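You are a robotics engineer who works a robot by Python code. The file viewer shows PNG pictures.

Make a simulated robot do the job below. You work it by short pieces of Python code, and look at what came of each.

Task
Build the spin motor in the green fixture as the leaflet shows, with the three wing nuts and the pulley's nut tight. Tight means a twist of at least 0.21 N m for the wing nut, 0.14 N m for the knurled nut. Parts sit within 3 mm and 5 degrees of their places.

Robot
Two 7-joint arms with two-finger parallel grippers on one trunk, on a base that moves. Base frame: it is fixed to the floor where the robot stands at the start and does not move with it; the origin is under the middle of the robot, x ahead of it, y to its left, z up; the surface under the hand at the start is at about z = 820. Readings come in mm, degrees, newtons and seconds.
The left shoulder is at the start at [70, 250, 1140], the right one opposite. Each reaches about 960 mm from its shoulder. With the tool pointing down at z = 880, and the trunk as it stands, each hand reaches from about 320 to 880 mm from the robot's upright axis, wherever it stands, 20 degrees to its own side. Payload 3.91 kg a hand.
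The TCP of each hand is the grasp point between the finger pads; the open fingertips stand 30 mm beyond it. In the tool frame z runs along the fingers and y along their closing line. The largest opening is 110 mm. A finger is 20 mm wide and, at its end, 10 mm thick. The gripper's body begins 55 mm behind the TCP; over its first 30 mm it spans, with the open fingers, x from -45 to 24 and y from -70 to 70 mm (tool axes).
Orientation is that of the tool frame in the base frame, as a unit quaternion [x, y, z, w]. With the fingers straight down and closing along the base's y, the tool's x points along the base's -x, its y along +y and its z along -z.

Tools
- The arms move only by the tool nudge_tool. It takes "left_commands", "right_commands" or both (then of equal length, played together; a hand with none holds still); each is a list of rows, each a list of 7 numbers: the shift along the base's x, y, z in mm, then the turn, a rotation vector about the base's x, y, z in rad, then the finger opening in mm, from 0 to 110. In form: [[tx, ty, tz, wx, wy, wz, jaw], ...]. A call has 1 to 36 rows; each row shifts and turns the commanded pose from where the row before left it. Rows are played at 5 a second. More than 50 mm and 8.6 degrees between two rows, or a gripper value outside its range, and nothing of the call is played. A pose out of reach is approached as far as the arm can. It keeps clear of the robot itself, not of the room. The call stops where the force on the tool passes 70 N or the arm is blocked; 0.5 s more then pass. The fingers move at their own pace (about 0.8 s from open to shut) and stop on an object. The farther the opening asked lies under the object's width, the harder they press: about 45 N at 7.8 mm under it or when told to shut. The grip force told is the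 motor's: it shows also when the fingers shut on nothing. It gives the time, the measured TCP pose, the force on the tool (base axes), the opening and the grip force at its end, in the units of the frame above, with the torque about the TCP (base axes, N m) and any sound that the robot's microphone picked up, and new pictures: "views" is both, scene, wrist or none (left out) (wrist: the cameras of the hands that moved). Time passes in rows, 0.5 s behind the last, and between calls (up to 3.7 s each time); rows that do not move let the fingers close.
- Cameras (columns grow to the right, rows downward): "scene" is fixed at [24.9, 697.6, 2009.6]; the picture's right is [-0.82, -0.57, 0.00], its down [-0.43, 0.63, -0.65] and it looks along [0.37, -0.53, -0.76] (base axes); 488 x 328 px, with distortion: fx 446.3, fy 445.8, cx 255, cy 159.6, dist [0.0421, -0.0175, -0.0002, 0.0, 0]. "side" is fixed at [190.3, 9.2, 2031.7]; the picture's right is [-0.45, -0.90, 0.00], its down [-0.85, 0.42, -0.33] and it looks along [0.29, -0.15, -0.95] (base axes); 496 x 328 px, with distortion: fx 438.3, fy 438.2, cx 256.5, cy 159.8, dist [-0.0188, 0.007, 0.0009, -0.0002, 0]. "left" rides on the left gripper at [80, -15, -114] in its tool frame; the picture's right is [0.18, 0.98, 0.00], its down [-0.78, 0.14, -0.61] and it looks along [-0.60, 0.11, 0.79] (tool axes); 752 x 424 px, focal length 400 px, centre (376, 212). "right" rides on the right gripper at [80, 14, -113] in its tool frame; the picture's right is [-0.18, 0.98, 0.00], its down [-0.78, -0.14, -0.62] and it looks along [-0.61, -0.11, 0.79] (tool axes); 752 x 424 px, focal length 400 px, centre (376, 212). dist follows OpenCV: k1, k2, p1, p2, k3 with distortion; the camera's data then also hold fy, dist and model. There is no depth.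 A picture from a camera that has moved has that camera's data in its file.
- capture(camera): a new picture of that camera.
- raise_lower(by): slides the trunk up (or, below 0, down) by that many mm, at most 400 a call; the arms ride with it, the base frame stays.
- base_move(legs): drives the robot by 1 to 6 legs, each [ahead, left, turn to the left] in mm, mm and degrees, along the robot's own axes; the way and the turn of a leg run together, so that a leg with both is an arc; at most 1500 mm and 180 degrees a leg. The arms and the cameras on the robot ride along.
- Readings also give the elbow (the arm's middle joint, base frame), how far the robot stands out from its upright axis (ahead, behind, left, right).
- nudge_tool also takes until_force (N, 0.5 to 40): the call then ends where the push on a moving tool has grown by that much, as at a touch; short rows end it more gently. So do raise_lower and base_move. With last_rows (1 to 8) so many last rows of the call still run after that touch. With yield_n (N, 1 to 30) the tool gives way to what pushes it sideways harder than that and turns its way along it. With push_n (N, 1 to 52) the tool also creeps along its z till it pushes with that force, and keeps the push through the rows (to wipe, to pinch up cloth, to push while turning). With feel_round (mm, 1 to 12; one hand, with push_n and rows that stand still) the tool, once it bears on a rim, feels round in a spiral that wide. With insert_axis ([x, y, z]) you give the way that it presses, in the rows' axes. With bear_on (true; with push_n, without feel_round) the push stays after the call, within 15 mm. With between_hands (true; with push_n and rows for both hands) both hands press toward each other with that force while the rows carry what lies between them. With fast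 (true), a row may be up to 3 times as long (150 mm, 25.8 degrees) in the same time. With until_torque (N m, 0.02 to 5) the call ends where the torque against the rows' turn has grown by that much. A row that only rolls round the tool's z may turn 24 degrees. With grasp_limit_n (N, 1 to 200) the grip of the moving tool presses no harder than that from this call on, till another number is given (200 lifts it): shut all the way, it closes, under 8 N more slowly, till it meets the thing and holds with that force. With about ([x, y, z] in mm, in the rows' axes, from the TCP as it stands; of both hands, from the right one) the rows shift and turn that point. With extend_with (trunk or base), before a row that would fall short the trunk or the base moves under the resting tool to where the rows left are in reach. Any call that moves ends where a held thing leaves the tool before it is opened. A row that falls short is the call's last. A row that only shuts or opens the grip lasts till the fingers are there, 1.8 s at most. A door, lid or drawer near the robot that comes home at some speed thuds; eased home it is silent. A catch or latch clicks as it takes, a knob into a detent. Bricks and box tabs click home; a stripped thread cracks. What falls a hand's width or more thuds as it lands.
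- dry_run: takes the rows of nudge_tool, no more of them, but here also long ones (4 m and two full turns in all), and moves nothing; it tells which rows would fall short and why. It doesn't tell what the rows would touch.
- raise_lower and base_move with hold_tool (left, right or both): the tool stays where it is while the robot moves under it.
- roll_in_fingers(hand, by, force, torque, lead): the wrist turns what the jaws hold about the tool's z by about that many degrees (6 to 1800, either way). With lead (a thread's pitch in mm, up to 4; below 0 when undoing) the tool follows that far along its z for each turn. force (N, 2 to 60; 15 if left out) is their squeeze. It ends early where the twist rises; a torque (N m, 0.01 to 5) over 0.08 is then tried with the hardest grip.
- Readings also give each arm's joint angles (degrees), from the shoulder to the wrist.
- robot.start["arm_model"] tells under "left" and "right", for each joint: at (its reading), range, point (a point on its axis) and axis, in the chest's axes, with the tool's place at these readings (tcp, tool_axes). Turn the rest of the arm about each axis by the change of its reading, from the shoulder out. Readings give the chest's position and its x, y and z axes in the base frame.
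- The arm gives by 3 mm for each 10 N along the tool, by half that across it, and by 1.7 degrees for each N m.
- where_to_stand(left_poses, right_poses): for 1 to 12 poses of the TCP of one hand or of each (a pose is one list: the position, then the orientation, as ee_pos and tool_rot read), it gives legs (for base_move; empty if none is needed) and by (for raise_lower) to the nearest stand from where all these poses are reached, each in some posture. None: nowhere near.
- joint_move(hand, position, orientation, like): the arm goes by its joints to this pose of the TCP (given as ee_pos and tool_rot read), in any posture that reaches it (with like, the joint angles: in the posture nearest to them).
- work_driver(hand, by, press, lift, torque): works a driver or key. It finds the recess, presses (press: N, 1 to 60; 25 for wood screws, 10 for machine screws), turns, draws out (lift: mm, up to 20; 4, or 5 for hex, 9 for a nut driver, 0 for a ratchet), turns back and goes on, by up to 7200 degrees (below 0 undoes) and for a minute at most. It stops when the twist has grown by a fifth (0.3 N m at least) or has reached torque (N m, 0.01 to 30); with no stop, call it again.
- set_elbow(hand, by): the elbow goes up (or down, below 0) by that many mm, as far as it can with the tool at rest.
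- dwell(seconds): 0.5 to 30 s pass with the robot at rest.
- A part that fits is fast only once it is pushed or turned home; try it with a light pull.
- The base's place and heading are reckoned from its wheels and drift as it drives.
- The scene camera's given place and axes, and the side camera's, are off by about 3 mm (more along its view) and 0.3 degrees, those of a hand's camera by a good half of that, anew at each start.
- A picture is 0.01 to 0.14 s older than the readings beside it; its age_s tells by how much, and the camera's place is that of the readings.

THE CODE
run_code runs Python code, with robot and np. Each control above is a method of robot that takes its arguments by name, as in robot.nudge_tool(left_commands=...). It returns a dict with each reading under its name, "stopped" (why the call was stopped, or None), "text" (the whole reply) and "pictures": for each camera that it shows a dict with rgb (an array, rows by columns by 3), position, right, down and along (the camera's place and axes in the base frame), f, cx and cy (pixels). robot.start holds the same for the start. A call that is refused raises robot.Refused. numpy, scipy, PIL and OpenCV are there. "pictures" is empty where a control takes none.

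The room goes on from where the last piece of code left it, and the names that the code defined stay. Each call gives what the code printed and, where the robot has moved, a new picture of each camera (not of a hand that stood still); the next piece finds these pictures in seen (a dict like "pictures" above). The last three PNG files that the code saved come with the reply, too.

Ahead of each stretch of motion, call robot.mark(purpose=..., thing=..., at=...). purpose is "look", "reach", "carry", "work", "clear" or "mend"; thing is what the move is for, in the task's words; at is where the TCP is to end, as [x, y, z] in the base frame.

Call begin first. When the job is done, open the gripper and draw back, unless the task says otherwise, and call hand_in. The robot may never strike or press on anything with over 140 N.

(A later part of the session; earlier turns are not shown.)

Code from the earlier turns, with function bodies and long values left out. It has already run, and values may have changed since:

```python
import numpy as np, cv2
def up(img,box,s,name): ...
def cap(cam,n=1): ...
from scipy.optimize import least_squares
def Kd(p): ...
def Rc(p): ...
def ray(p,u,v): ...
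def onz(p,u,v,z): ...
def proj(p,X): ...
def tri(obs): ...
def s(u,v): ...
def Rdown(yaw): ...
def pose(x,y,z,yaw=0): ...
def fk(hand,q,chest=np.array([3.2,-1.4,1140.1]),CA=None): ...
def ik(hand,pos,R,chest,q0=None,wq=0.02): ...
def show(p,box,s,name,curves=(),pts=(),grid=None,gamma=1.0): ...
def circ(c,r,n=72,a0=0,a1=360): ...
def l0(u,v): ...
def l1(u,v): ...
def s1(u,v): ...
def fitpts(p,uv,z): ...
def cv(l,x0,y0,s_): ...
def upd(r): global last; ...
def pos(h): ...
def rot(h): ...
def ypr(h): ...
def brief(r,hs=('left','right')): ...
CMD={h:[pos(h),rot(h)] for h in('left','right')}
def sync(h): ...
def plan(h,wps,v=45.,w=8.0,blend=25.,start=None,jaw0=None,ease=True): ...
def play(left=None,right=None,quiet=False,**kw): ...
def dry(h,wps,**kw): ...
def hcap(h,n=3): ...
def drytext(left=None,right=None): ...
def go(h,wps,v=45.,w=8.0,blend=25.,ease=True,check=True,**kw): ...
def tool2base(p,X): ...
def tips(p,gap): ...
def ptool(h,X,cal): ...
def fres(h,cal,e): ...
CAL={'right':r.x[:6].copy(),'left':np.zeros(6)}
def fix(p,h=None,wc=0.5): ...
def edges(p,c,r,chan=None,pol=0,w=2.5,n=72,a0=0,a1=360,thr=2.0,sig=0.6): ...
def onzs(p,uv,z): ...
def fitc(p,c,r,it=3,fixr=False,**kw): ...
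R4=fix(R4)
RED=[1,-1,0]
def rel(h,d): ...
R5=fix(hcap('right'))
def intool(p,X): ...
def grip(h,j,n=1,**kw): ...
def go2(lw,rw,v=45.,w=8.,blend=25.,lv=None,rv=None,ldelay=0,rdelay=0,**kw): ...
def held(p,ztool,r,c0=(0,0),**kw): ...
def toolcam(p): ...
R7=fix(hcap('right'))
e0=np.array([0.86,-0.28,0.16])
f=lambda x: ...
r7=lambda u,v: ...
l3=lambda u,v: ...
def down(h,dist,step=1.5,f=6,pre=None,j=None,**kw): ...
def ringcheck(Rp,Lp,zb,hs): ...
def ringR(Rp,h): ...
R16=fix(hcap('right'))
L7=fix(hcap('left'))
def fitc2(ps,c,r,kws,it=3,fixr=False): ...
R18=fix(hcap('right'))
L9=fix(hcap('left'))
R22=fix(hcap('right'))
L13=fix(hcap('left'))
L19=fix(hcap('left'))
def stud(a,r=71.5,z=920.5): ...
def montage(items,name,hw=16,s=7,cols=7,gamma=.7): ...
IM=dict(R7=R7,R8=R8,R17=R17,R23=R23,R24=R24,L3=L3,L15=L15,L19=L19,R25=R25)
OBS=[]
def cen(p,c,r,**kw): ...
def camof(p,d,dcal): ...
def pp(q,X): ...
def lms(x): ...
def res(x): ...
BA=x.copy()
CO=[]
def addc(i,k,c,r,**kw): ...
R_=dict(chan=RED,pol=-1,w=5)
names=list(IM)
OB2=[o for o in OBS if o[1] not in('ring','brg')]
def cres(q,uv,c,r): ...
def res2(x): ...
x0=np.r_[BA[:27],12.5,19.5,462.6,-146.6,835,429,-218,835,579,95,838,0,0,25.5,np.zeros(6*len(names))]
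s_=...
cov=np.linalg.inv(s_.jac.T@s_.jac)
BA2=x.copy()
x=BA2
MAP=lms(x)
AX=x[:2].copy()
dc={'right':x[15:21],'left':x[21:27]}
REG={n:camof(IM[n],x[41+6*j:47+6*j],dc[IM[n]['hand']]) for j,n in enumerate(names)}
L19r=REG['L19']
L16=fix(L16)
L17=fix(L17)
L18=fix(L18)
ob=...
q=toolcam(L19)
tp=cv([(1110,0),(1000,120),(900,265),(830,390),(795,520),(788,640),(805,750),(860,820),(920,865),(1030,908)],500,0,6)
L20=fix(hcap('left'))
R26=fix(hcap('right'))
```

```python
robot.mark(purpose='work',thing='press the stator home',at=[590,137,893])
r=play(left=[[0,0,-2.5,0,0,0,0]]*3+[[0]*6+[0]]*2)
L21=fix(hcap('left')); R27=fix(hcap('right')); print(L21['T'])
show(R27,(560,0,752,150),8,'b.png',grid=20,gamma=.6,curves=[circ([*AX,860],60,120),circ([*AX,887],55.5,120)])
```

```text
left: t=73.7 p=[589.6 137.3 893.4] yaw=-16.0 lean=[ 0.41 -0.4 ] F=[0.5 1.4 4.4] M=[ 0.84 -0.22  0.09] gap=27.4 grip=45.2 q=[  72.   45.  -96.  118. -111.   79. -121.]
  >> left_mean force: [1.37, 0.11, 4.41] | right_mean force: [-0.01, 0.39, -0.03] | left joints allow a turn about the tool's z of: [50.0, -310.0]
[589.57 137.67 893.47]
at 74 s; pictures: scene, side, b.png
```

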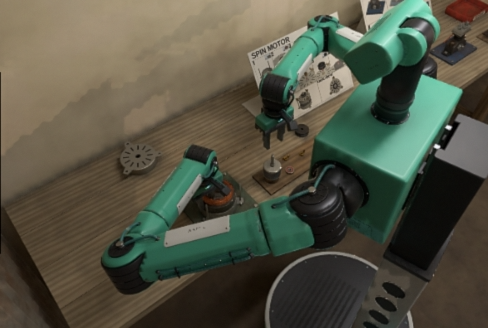

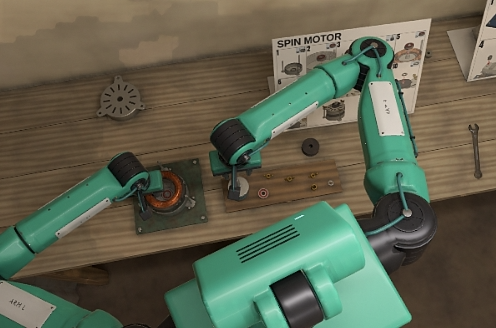

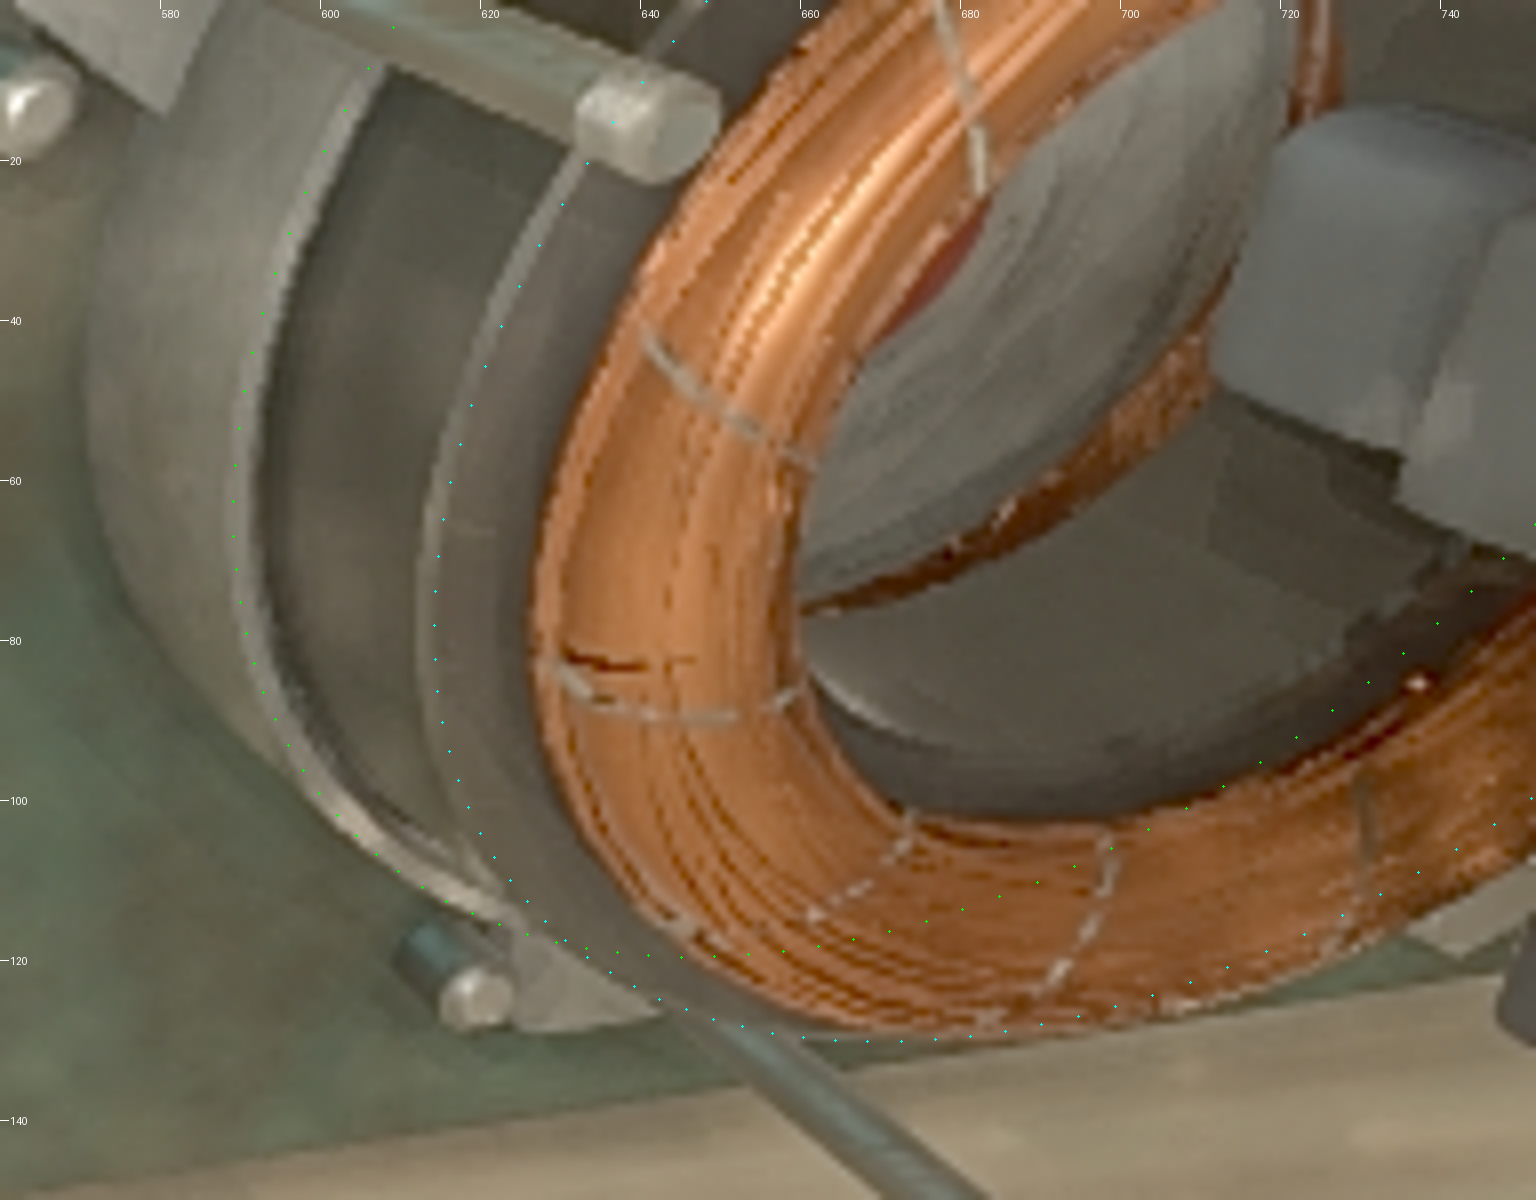

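```python
robot.mark(purpose='clear',thing='stator',at=[600,140,990])
r=play(left=[[0,0,1.0,0,0,0,26],[0,0,1.0,0,0,0,34],[0,0,2,0,0,0,42]])
sync('left')
R28=fix(hcap('right')); L22=fix(hcap('left'))
show(R28,(560,0,752,150),8,'b.png',grid=20,gamma=.6,curves=[circ([*AX,860],60,120),circ([*AX,887],55.5,120)])
show(L22,(60,0,520,260),3.2,'a.png',grid=20,gamma=.6)
```

```text
left: t=75.7 p=[589.4 138.2 890.5] yaw=-15.9 lean=[ 0.23 -0.03] F=[-0.6 -0.1  0.4] M=[0.03 0.02 0.03] gap=41.9 grip=0.0 q=[  72.   45.  -96.  118. -111.   79. -120.]
  >> left joints allow a turn about the tool's z of: [50.0, -310.0]
at 76 s; pictures: scene, left, side, b.png, a.png
```

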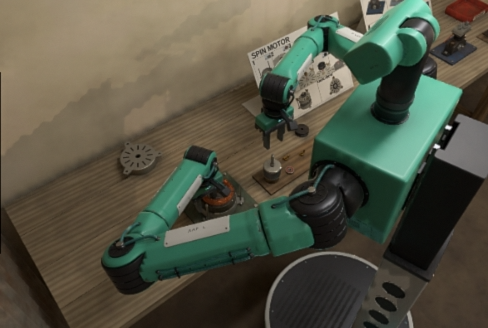

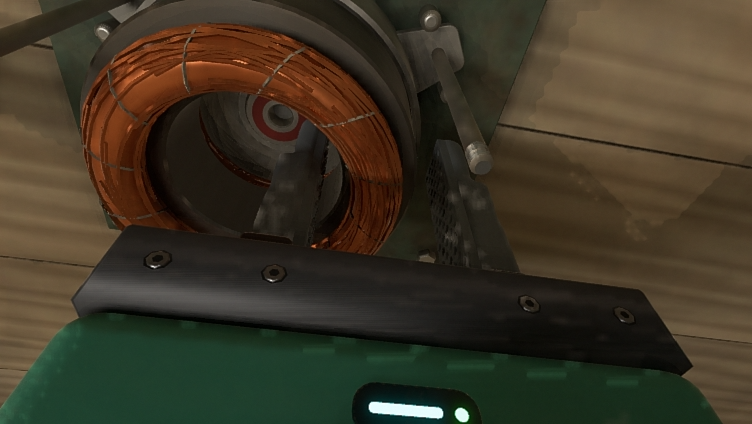

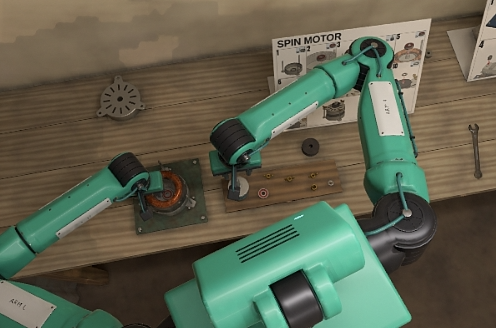

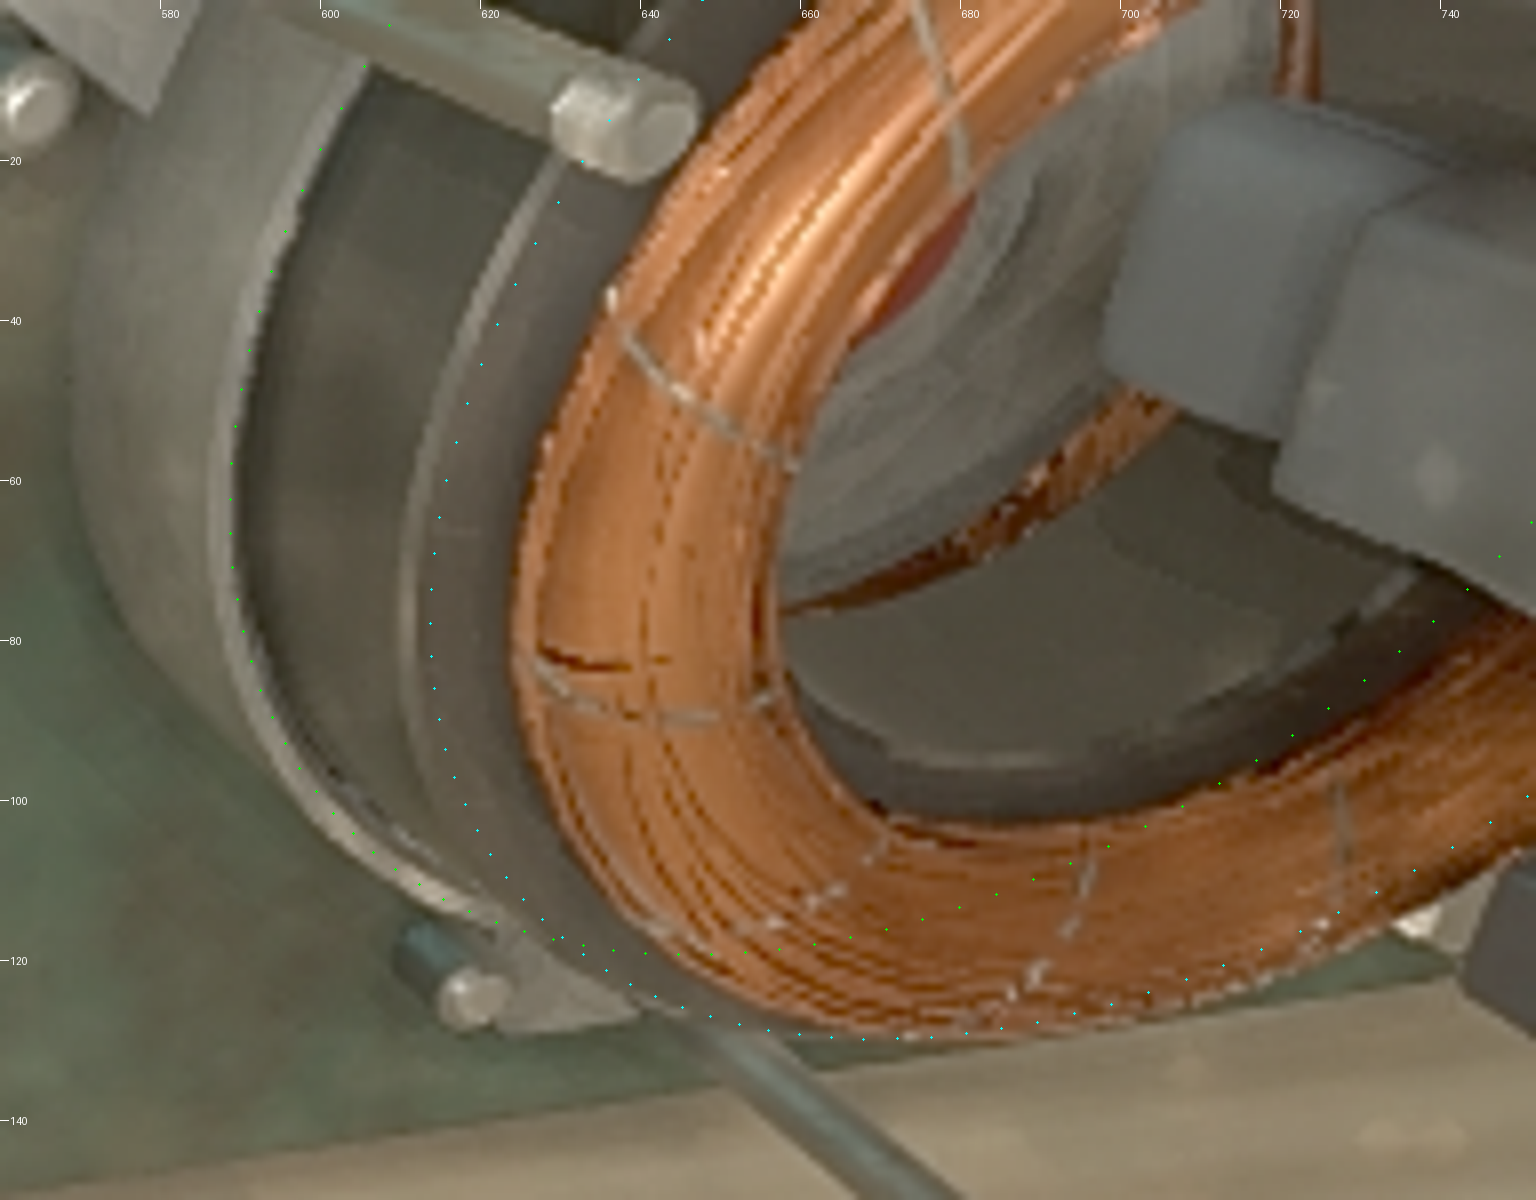

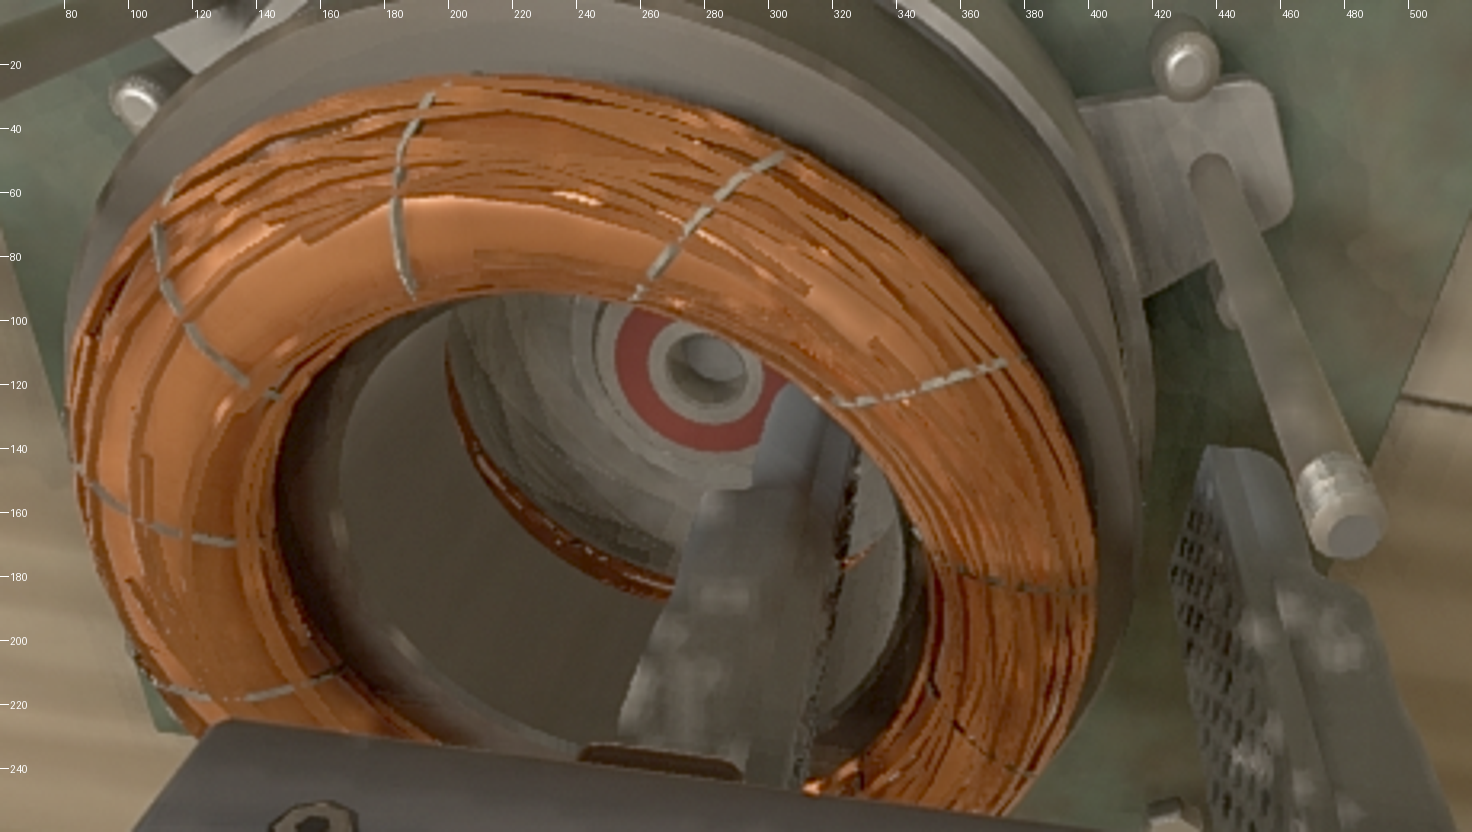

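```python
R4r=REG['R4'];R24r=REG['R24'];R5r=REG['R5']
t24=cv([(370,300),(395,190),(470,100),(590,62),(720,100),(800,200),(822,300),(790,420),(720,490),(440,470),(385,390)],260,0,5)
t4=[(1545/2.4,440/2.4),(1570/2.4,370/2.4),(1640/2.4,295/2.4),(1720/2.4,255/2.4),(1790/2.4,243/2.4),(1570/2.4,500/2.4),(1650/2.4,527/2.4),(1740/2.4,515/2.4)]
for z in (885,890,895,900): print(z,*fitpts(R24r,t24,z),*fitpts(R4r,t4,z))
def zon(p,u,v,xy):
    o,w=ray(p,u,v); t=((np.array(xy)-o[:2])@w[:2])/(w[:2]@w[:2]); X=o+w*t; return X
show(R4r,(570,30,752,240),6,'a.png',grid=20,gamma=.6)
show(R7,(0,0,200,200),6,'b.png',grid=20,gamma=.6)
```

```text
885 [498.4  -90.81 885.  ] 28.851393490218193 0.2159708041467211 [503.54 -84.29 885.  ] 30.56494686223488 0.8764852190433646
890 [496.98 -90.16 890.  ] 28.293261044245025 0.21179283218089062 [498.61 -87.39 890.  ] 29.53138346922247 0.8468465927763331
895 [495.57 -89.51 895.  ] 27.735128598275143 0.20761486021505593 [493.67 -90.49 895.  ] 28.497820076209653 0.8172079665093216
900 [494.15 -88.87 900.  ] 27.176996152299623 0.2034368882492099 [488.73 -93.6  900.  ] 27.464256683188175 0.78756934024227
at 76 s; pictures: a.png, b.png
```

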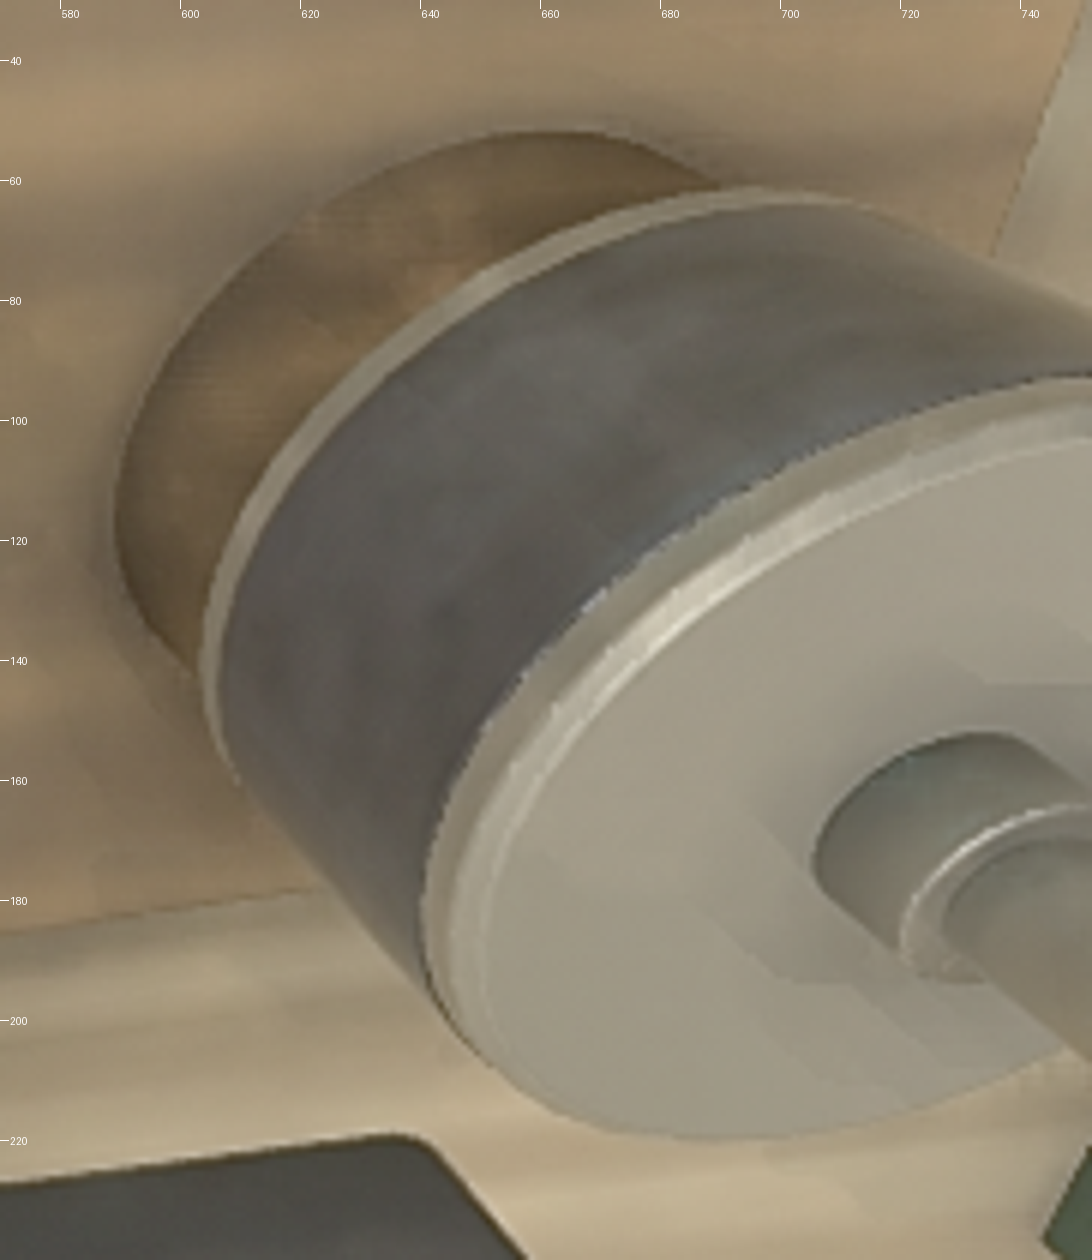

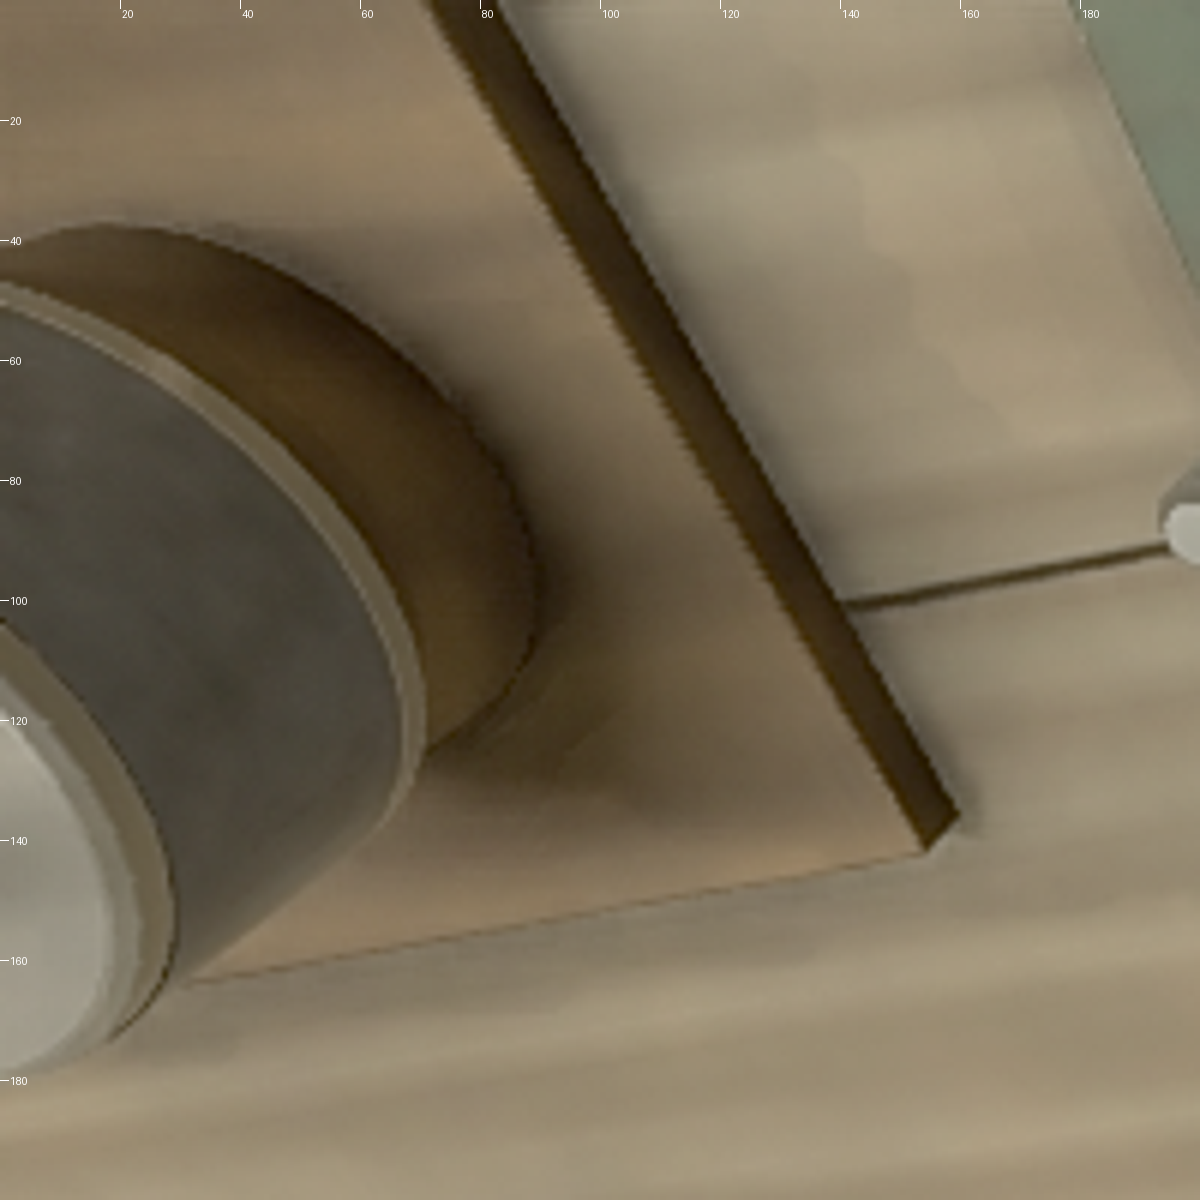

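```python
RO=np.array([496.0,-89.7])
print('shaft top',zon(R24r,380,98.3,RO),'thread start',zon(R24r,380,91,RO),'shoulder',zon(R24r,379.3,65.5,RO))
for z in (852,855,858): print(z,fitpts(R4r,cv([(200,680),(235,530),(330,390),(480,270),(640,203),(780,188),(215,750)],570,30,6),z))
print('stand',fitpts(R4r,cv([(115,500),(150,380),(260,245),(420,152),(560,130),(690,170),(150,630)],570,30,6),829.7))
R28=fix(R28); print(R28['T'],CMD['right'][0], fitc(R28,[*RO,893.5],27.9,pol=-1,w=3,a0=90,a1=270))
```

```text
shaft top [496.05 -89.58 950.02] thread start [496.09 -89.51 940.21] shoulder [496.05 -89.58 899.05]
852 (array([497.63, -87.45, 852.  ]), np.float64(29.61881365068625), np.float64(0.12770554850461005))
855 (array([495.31, -88.92, 855.  ]), np.float64(29.127519467223145), np.float64(0.12558726672890352))
858 (array([492.98, -90.39, 858.  ]), np.float64(28.63622528376141), np.float64(0.12346898495319887))
stand (array([495.4 , -88.92, 829.7 ]), np.float64(25.95731327639552), np.float64(0.11460223301434135))
[ 496.95  -92.53 1028.43] [ 497.  -90. 1030.] (array([495.46, -89.84, 893.5 ]), 27.83, 0.28, 67)
at 76 s; pictures: none, as the robot has not moved
```

```python
d=np.array([495.6,-89.4,937])-R28['T']
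robot.mark(purpose='reach',thing='rotor',at=[495.6,-89.4,937])
go2([(rel('left',[0,0,85]),None,42),((680,125,1000),Rdown(5),46),((858,58,950),Rdown(44),50)],
    [(rel('right',[d[0],d[1],-40]),None,32),(rel('right',d),None,28)],rv=12,lv=40)
R29=fix(hcap('right')); L23=fix(hcap('left')); print(R29['T'])
for z in (893,895): a=fitc(R29,[495.6,-89.4,z],27.9*(1052-z)/158,pol=-1,w=5,a0=110,a1=220); print(a,intool(R29,a[0]))
show(R29,(260,20,500,260),5,'a.png',grid=10,gamma=.8)
show(L23,(220,40,540,270),5,'b.png',grid=10,gamma=.7)
```

```text
left: t=78.6 p=[858.   57.4 947.8] yaw=43.8 lean=[0.17 0.19] F=[ 0.4  0.3 -0.5] M=[-0.05  0.    0.01] gap=49.9 grip=0.0 q=[  78.   15.  -87.   59. -100.   84.  -92.]
right: t=78.6 p=[494.6 -89.4 936.7] yaw=-15.7 lean=[-0.08  0.24] F=[-0.9 -0.2 -0.6] M=[ 0.    0.01 -0.03] gap=28.5 grip=0.0 q=[  67.   28.  -92.  127. -114.   92.  -66.]
  >> left joints allow a turn about the tool's z of: [80.0, -270.0] | right joints allow a turn about the tool's z of: [250.0, -110.0]
[494.57 -89.3  936.39]
(array([495.52, -89.43, 893.  ]), 27.92, 0.07, 72) [-1.06  0.02 43.39]
(array([494.62, -88.99, 895.  ]), 27.58, 0.07, 72) [-0.06  0.21 41.39]
at 79 s; pictures: scene, right, left, side, a.png, b.png
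```

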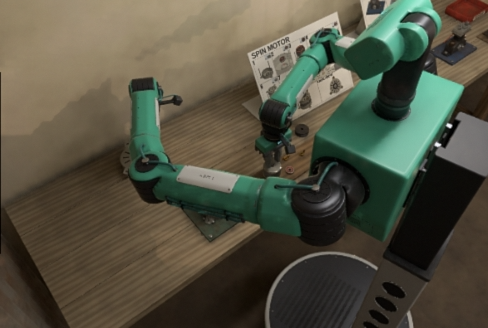

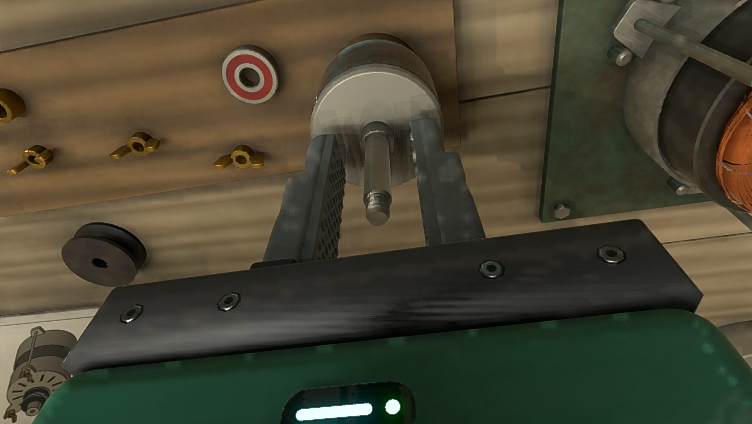

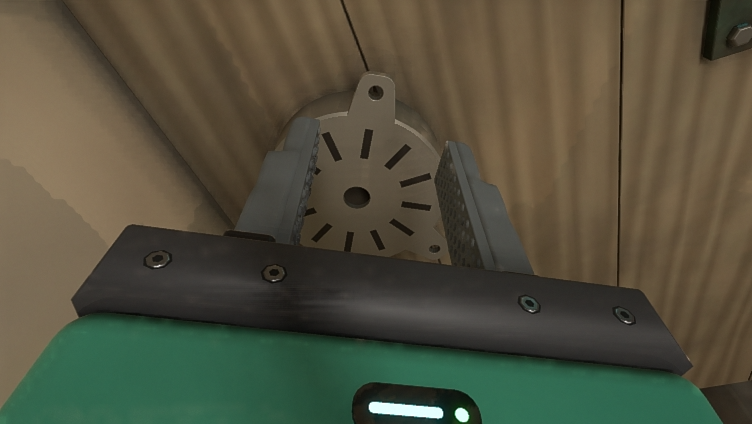

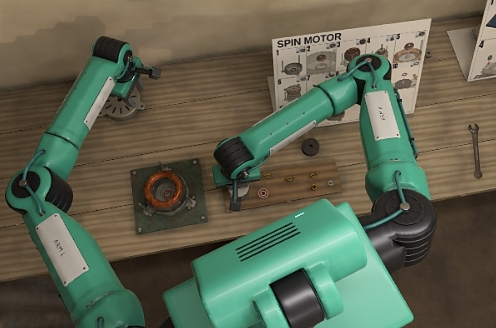

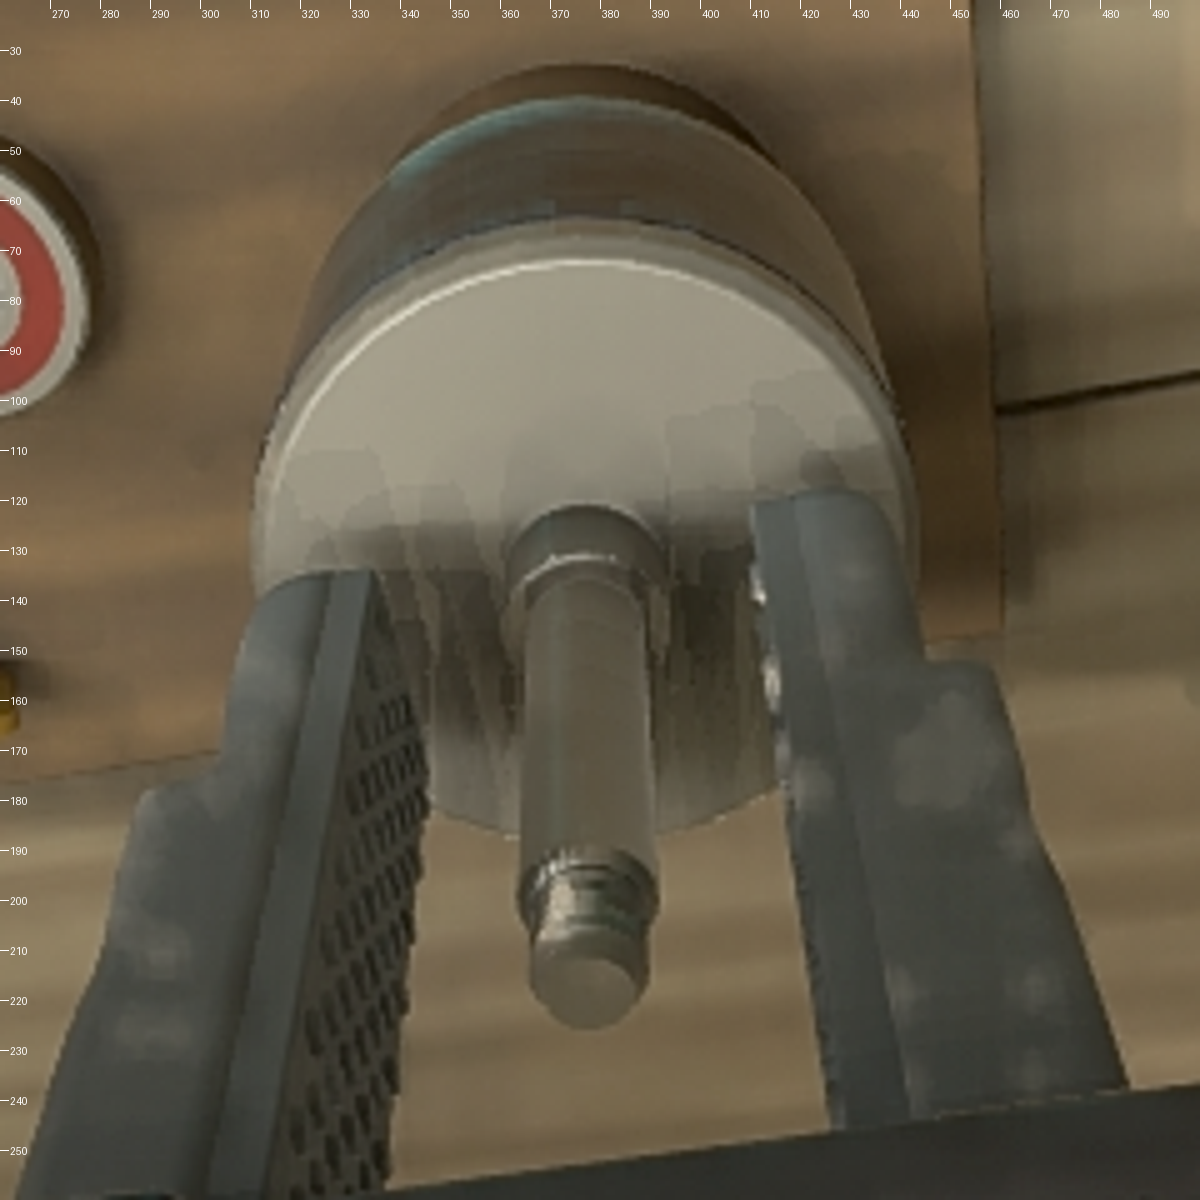

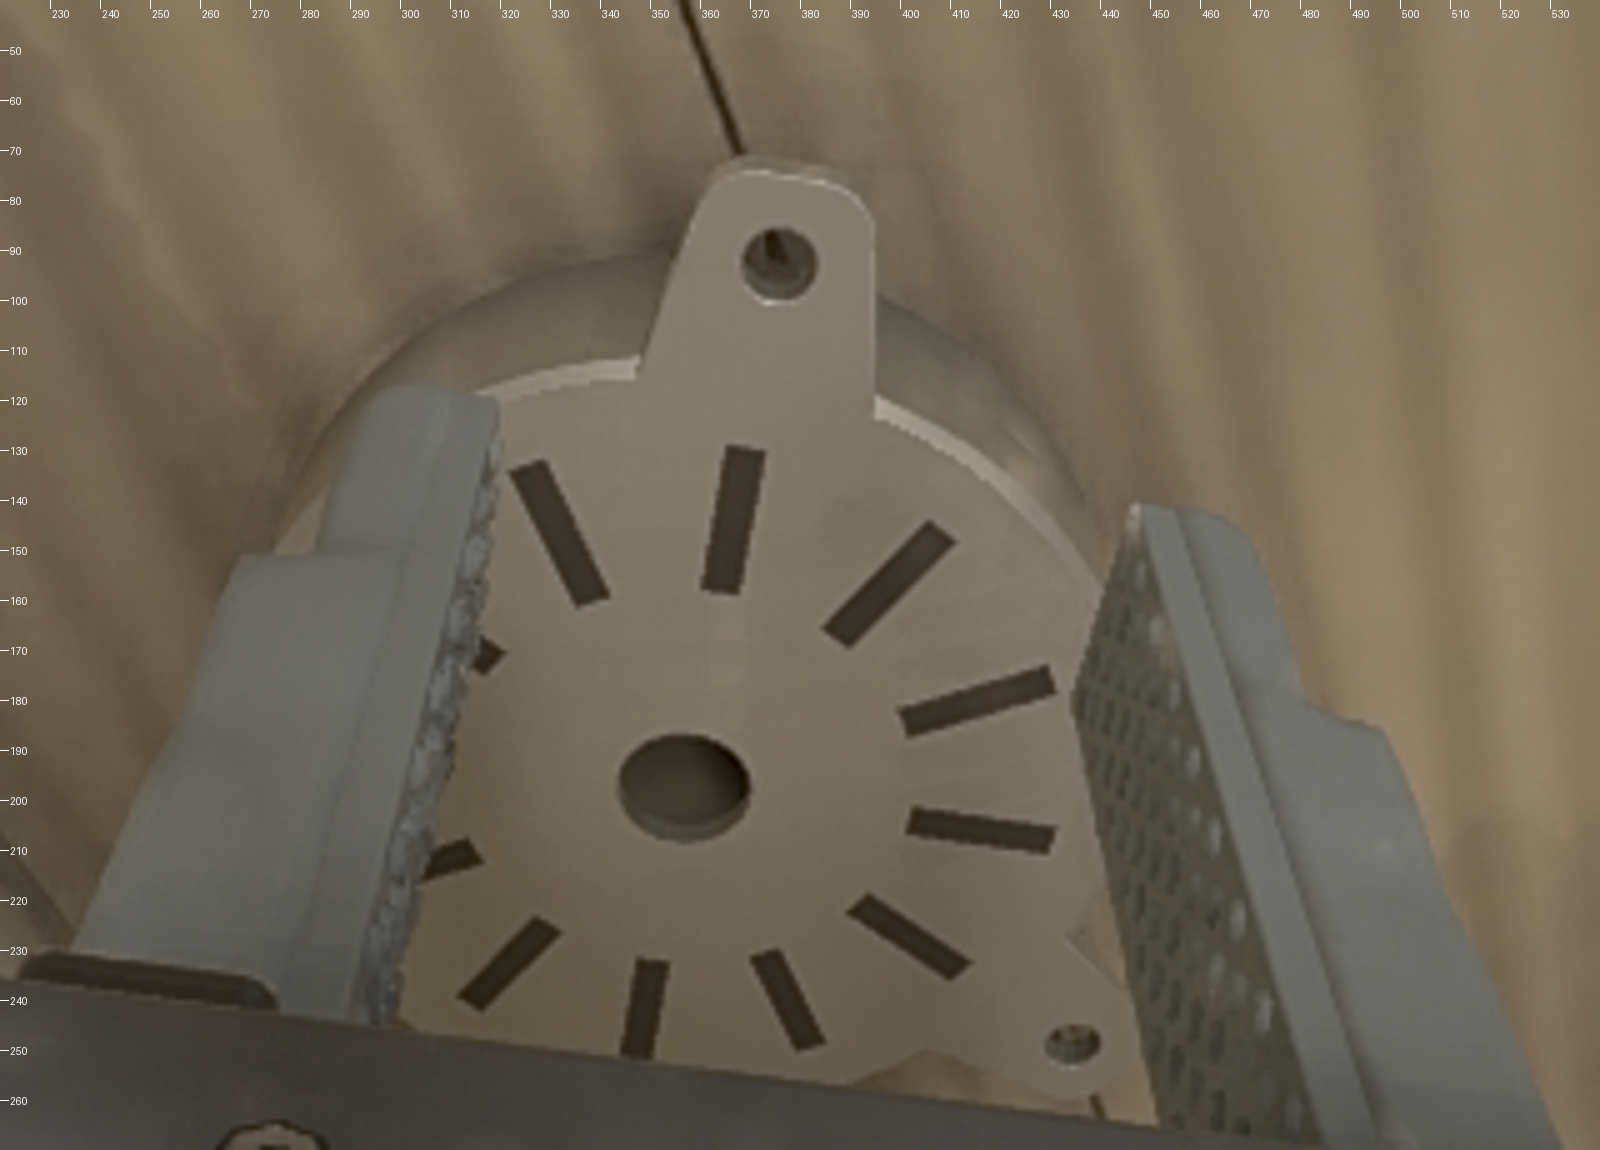

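```python
grip('right',0)
R30=fix(hcap('right')); a=fitc(R30,[495.6,-89.4,R30['T'][2]-43.4],27.9,pol=-1,w=5,a0=110,a1=220); hr=intool(R30,a[0]); print(a,hr)
off=CMD['right'][0]-R30['T']; print('cmd-T',off)
robot.mark(purpose='carry',thing='rotor',at=[577.5,96,930])
tg=np.r_[AX,0]-Rdown(-16).apply([hr[0],hr[1],0])+np.array([1.0,1.0,0])
go('right',[(rel('right',[0,0,30]),None,0)],v=12,quiet=True)
go('right',[(rel('right',[0,0,40]),None,0),((520,-35,1042),None,0),((tg[0],tg[1],1042),None,0),((tg[0],tg[1],1020),None,0),((tg[0],tg[1],985),None,0)],v=30,blend=15)
R31=fix(hcap('right')); print(R31['T'])
a=fitc(R31,[*AX,R31['T'][2]-43.4],27.9,pol=-1,w=5,a0=110,a1=220); print(a,intool(R31,a[0]))
show(R31,(180,0,600,240),4,'a.png',grid=20,gamma=.7,pts=[MAP[k] for k in('sL','sR','sF')],curves=[circ([*AX,886],55.5,120),circ([*AX,886],31,120)])
```

```text
right: t=79.2 p=[494.6 -89.2 936.5] yaw=-15.7 lean=[-0.1   0.13] F=[0.7 1.6 0.4] M=[-0.08 -0.01  0.01] gap=9.2 grip=44.6 q=[  67.   28.  -92.  127. -114.   92.  -66.]
  >> left_mean force: [0.08, 0.2, 0.14] | right_mean force: [0.27, 0.25, 0.23] | right joints allow a turn about the tool's z of: [250.0, -110.0]
(array([495.5 , -89.55, 892.77]), 27.85, 0.07, 72) [-1.16 -0.26 43.4 ]
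cmd-T [1.09 2.2  2.4 ]
right: t=83.8 p=[578.5  95.9 983.7] yaw=-15.7 lean=[-0.21  0.14] F=[-0.2 -0.7 -9.3] M=[0.01 0.01 0.03] gap=9.2 grip=44.6 q=[  75.    1.  -87.   96. -105.   94.  -70.]
  >> right joints allow a turn about the tool's z of: [250.0, -100.0]
[578.47  95.14 983.63]
(array([579.46,  94.57, 940.23]), 27.89, 0.07, 72) [-1.21 -0.3  43.4 ]
at 84 s; pictures: scene, right, side, a.png
```

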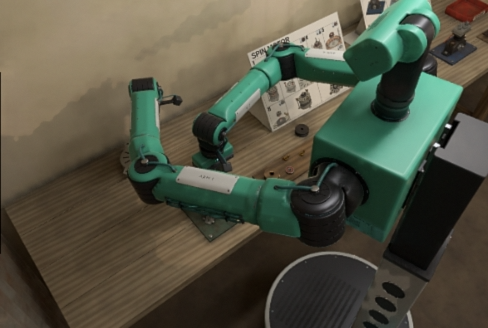

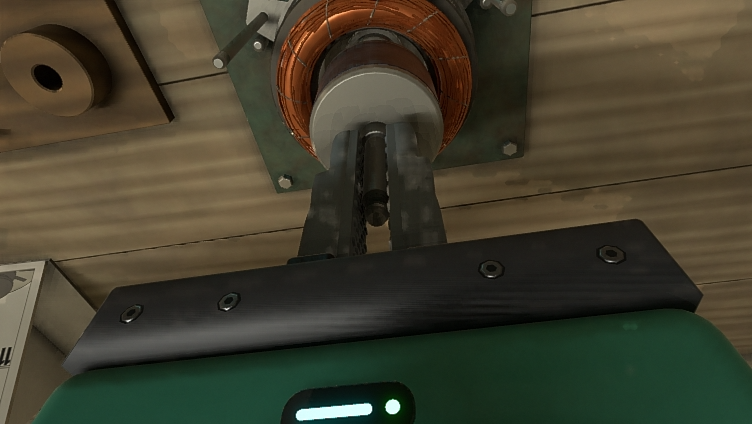

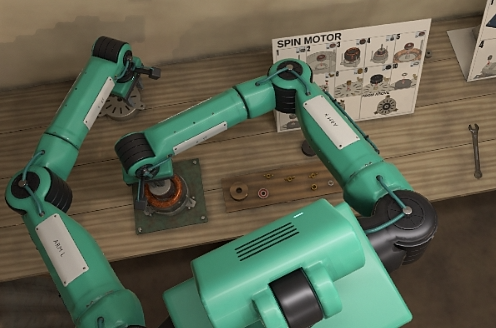

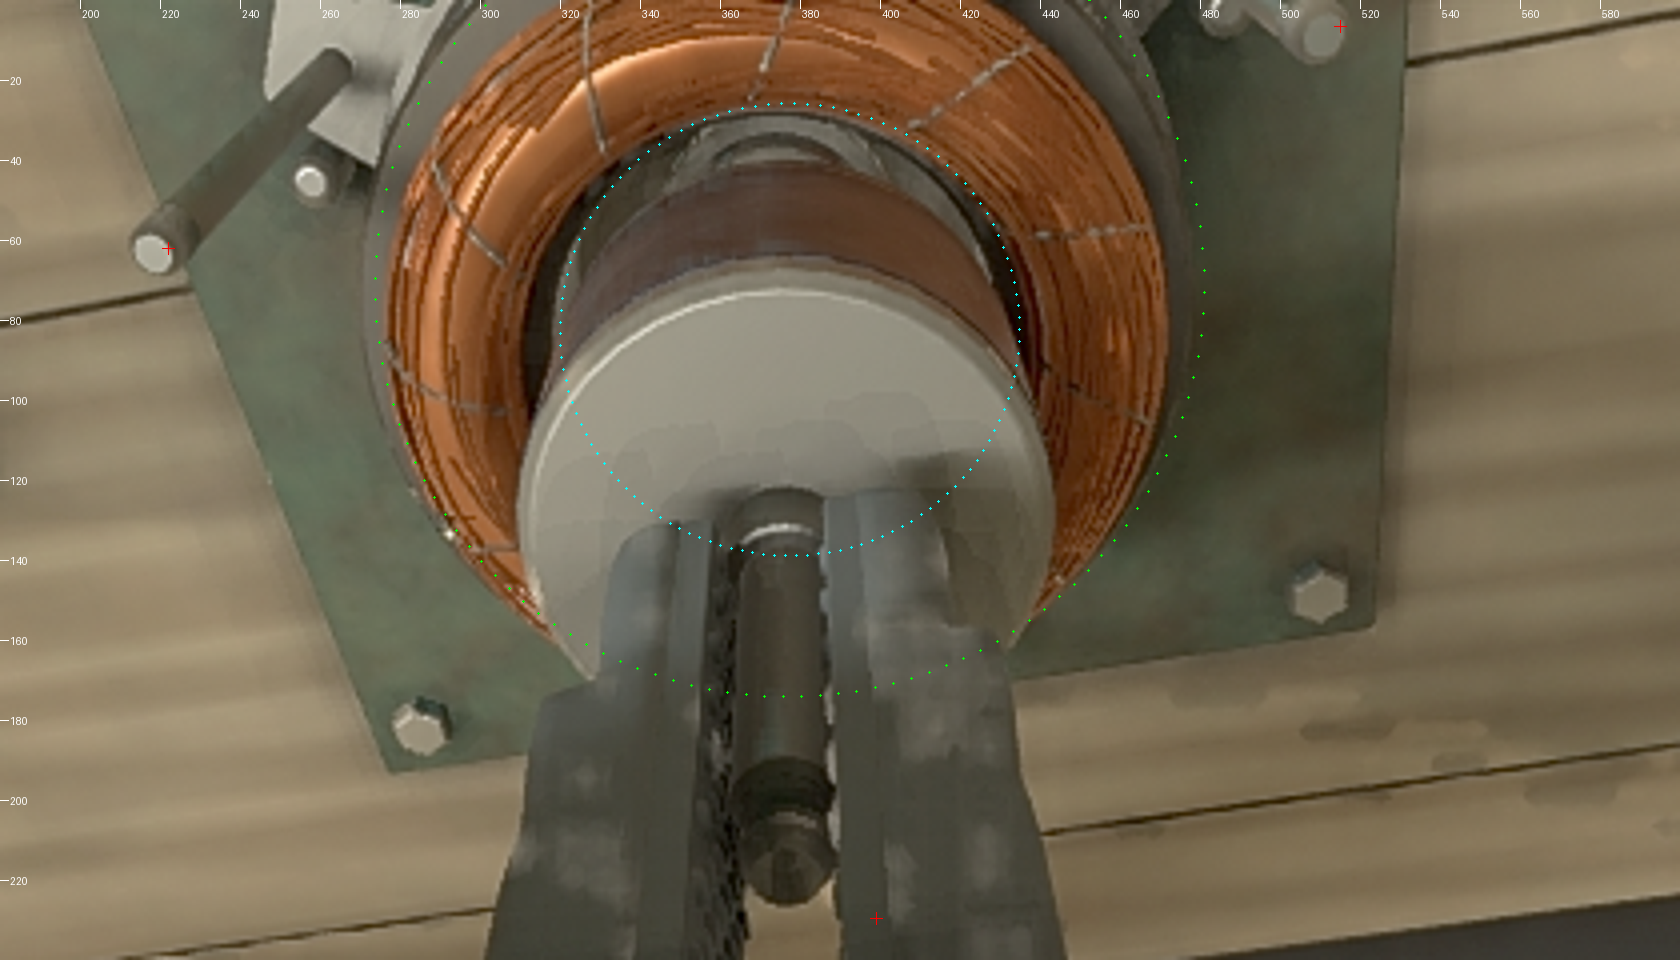

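```python
def reg(p,obs,st=1.2,sr=0.002,verbose=True):
    def f(d):
        q=camof(p,d,np.zeros(6)); return np.r_[np.concatenate([(pp(q,MAP[k])-[u,v])/(0.4 if k[0]=='s' else .6) for k,u,v in obs]),d[:3]/st,d[3:]/sr]
    s_=least_squares(f,np.zeros(6),x_scale=[1,1,1,.002,.002,.002])
    if verbose: print('reg',s_.x[:3],np.degrees(s_.x[3:]),'res',s_.fun[:2*len(obs)].round(1))
    return camof(p,s_.x,np.zeros(6))
R31r=reg(R31,[('sR',218.3,63.3),('sL',510.3,9.5),('bBR',285.3,182.8),('bBL',510,149)])
for zt in (43.4,82,105): print(zt,R31r['T']+R31r['RT'].apply([-1.2,-0.2,zt])-np.r_[AX,0])
q=toolcam(R31); print(onz(q,376.5,218.5,12.8),onz(q,376.5,218.5,13.8))
```

```text
reg [0.06 2.13 0.08] [-0.21 -0.03  0.03] res [ 0.9  1.   0.5 -1.7 -0.9  0.9 -2.3  1. ]
43.4 [  1.14   0.8  940.32]
82 [  1.08   0.7  901.72]
105 [  1.04   0.64 878.72]
[ 2.09 -0.29 12.8 ] [ 1.3  -0.15 13.8 ]
at 84 s; pictures: none, as the robot has not moved
```

```python
R31s=reg(R31,[('sR',218.3,63.3),('sL',510.3,9.5)])
e=(R31s['T']+R31s['RT'].apply([-1.2,-0.2,95]))[:2]-AX; print(e)
e=(e+np.array([1.05,0.67]))/2
go('right',[(rel('right',[-e[0],-e[1],-4]),None,0),(rel('right',[-e[0],-e[1],-12]),None,0)],v=8,quiet=True)
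down('right',52,step=3,f=7)
R32=fix(hcap('right')); print(R32['T'])
show(R32,(130,0,680,240),3,'a.png',grid=20,gamma=.7,pts=[MAP[k] for k in('sL','sR','sF')],curves=[circ([*AX,886],55.5,120),circ([*AX,886],31,120)])
```

```text
reg [0.09 2.02 0.05] [-0.01  0.01  0.15] res [ 0.2  0.9 -0.  -0.9]
[1.03 0.88]
right: t=89.2 p=[576.1  94.8 932.1] yaw=-15.9 lean=[0.02 0.11] F=[ 2.2  0.  -6.4] M=[-0.01 -0.22  0.03] gap=9.2 grip=45.0 q=[  71.    2.  -91.   95. -109.   90.  -71.]
  >> right joints allow a turn about the tool's z of: [260.0, -100.0] | stopped in row 16 (right hand): the force on the tool changed by as much as was asked; the commanded pose now lies on the row's line, as far along as the tool got
  STOPPED: stopped in row 16 (right hand): the force on the tool changed by as much as was asked; the commanded pose now lies on the row's line, as far along as the tool got
[577.07  94.17 932.17]
at 89 s; pictures: scene, right, side, a.png
```

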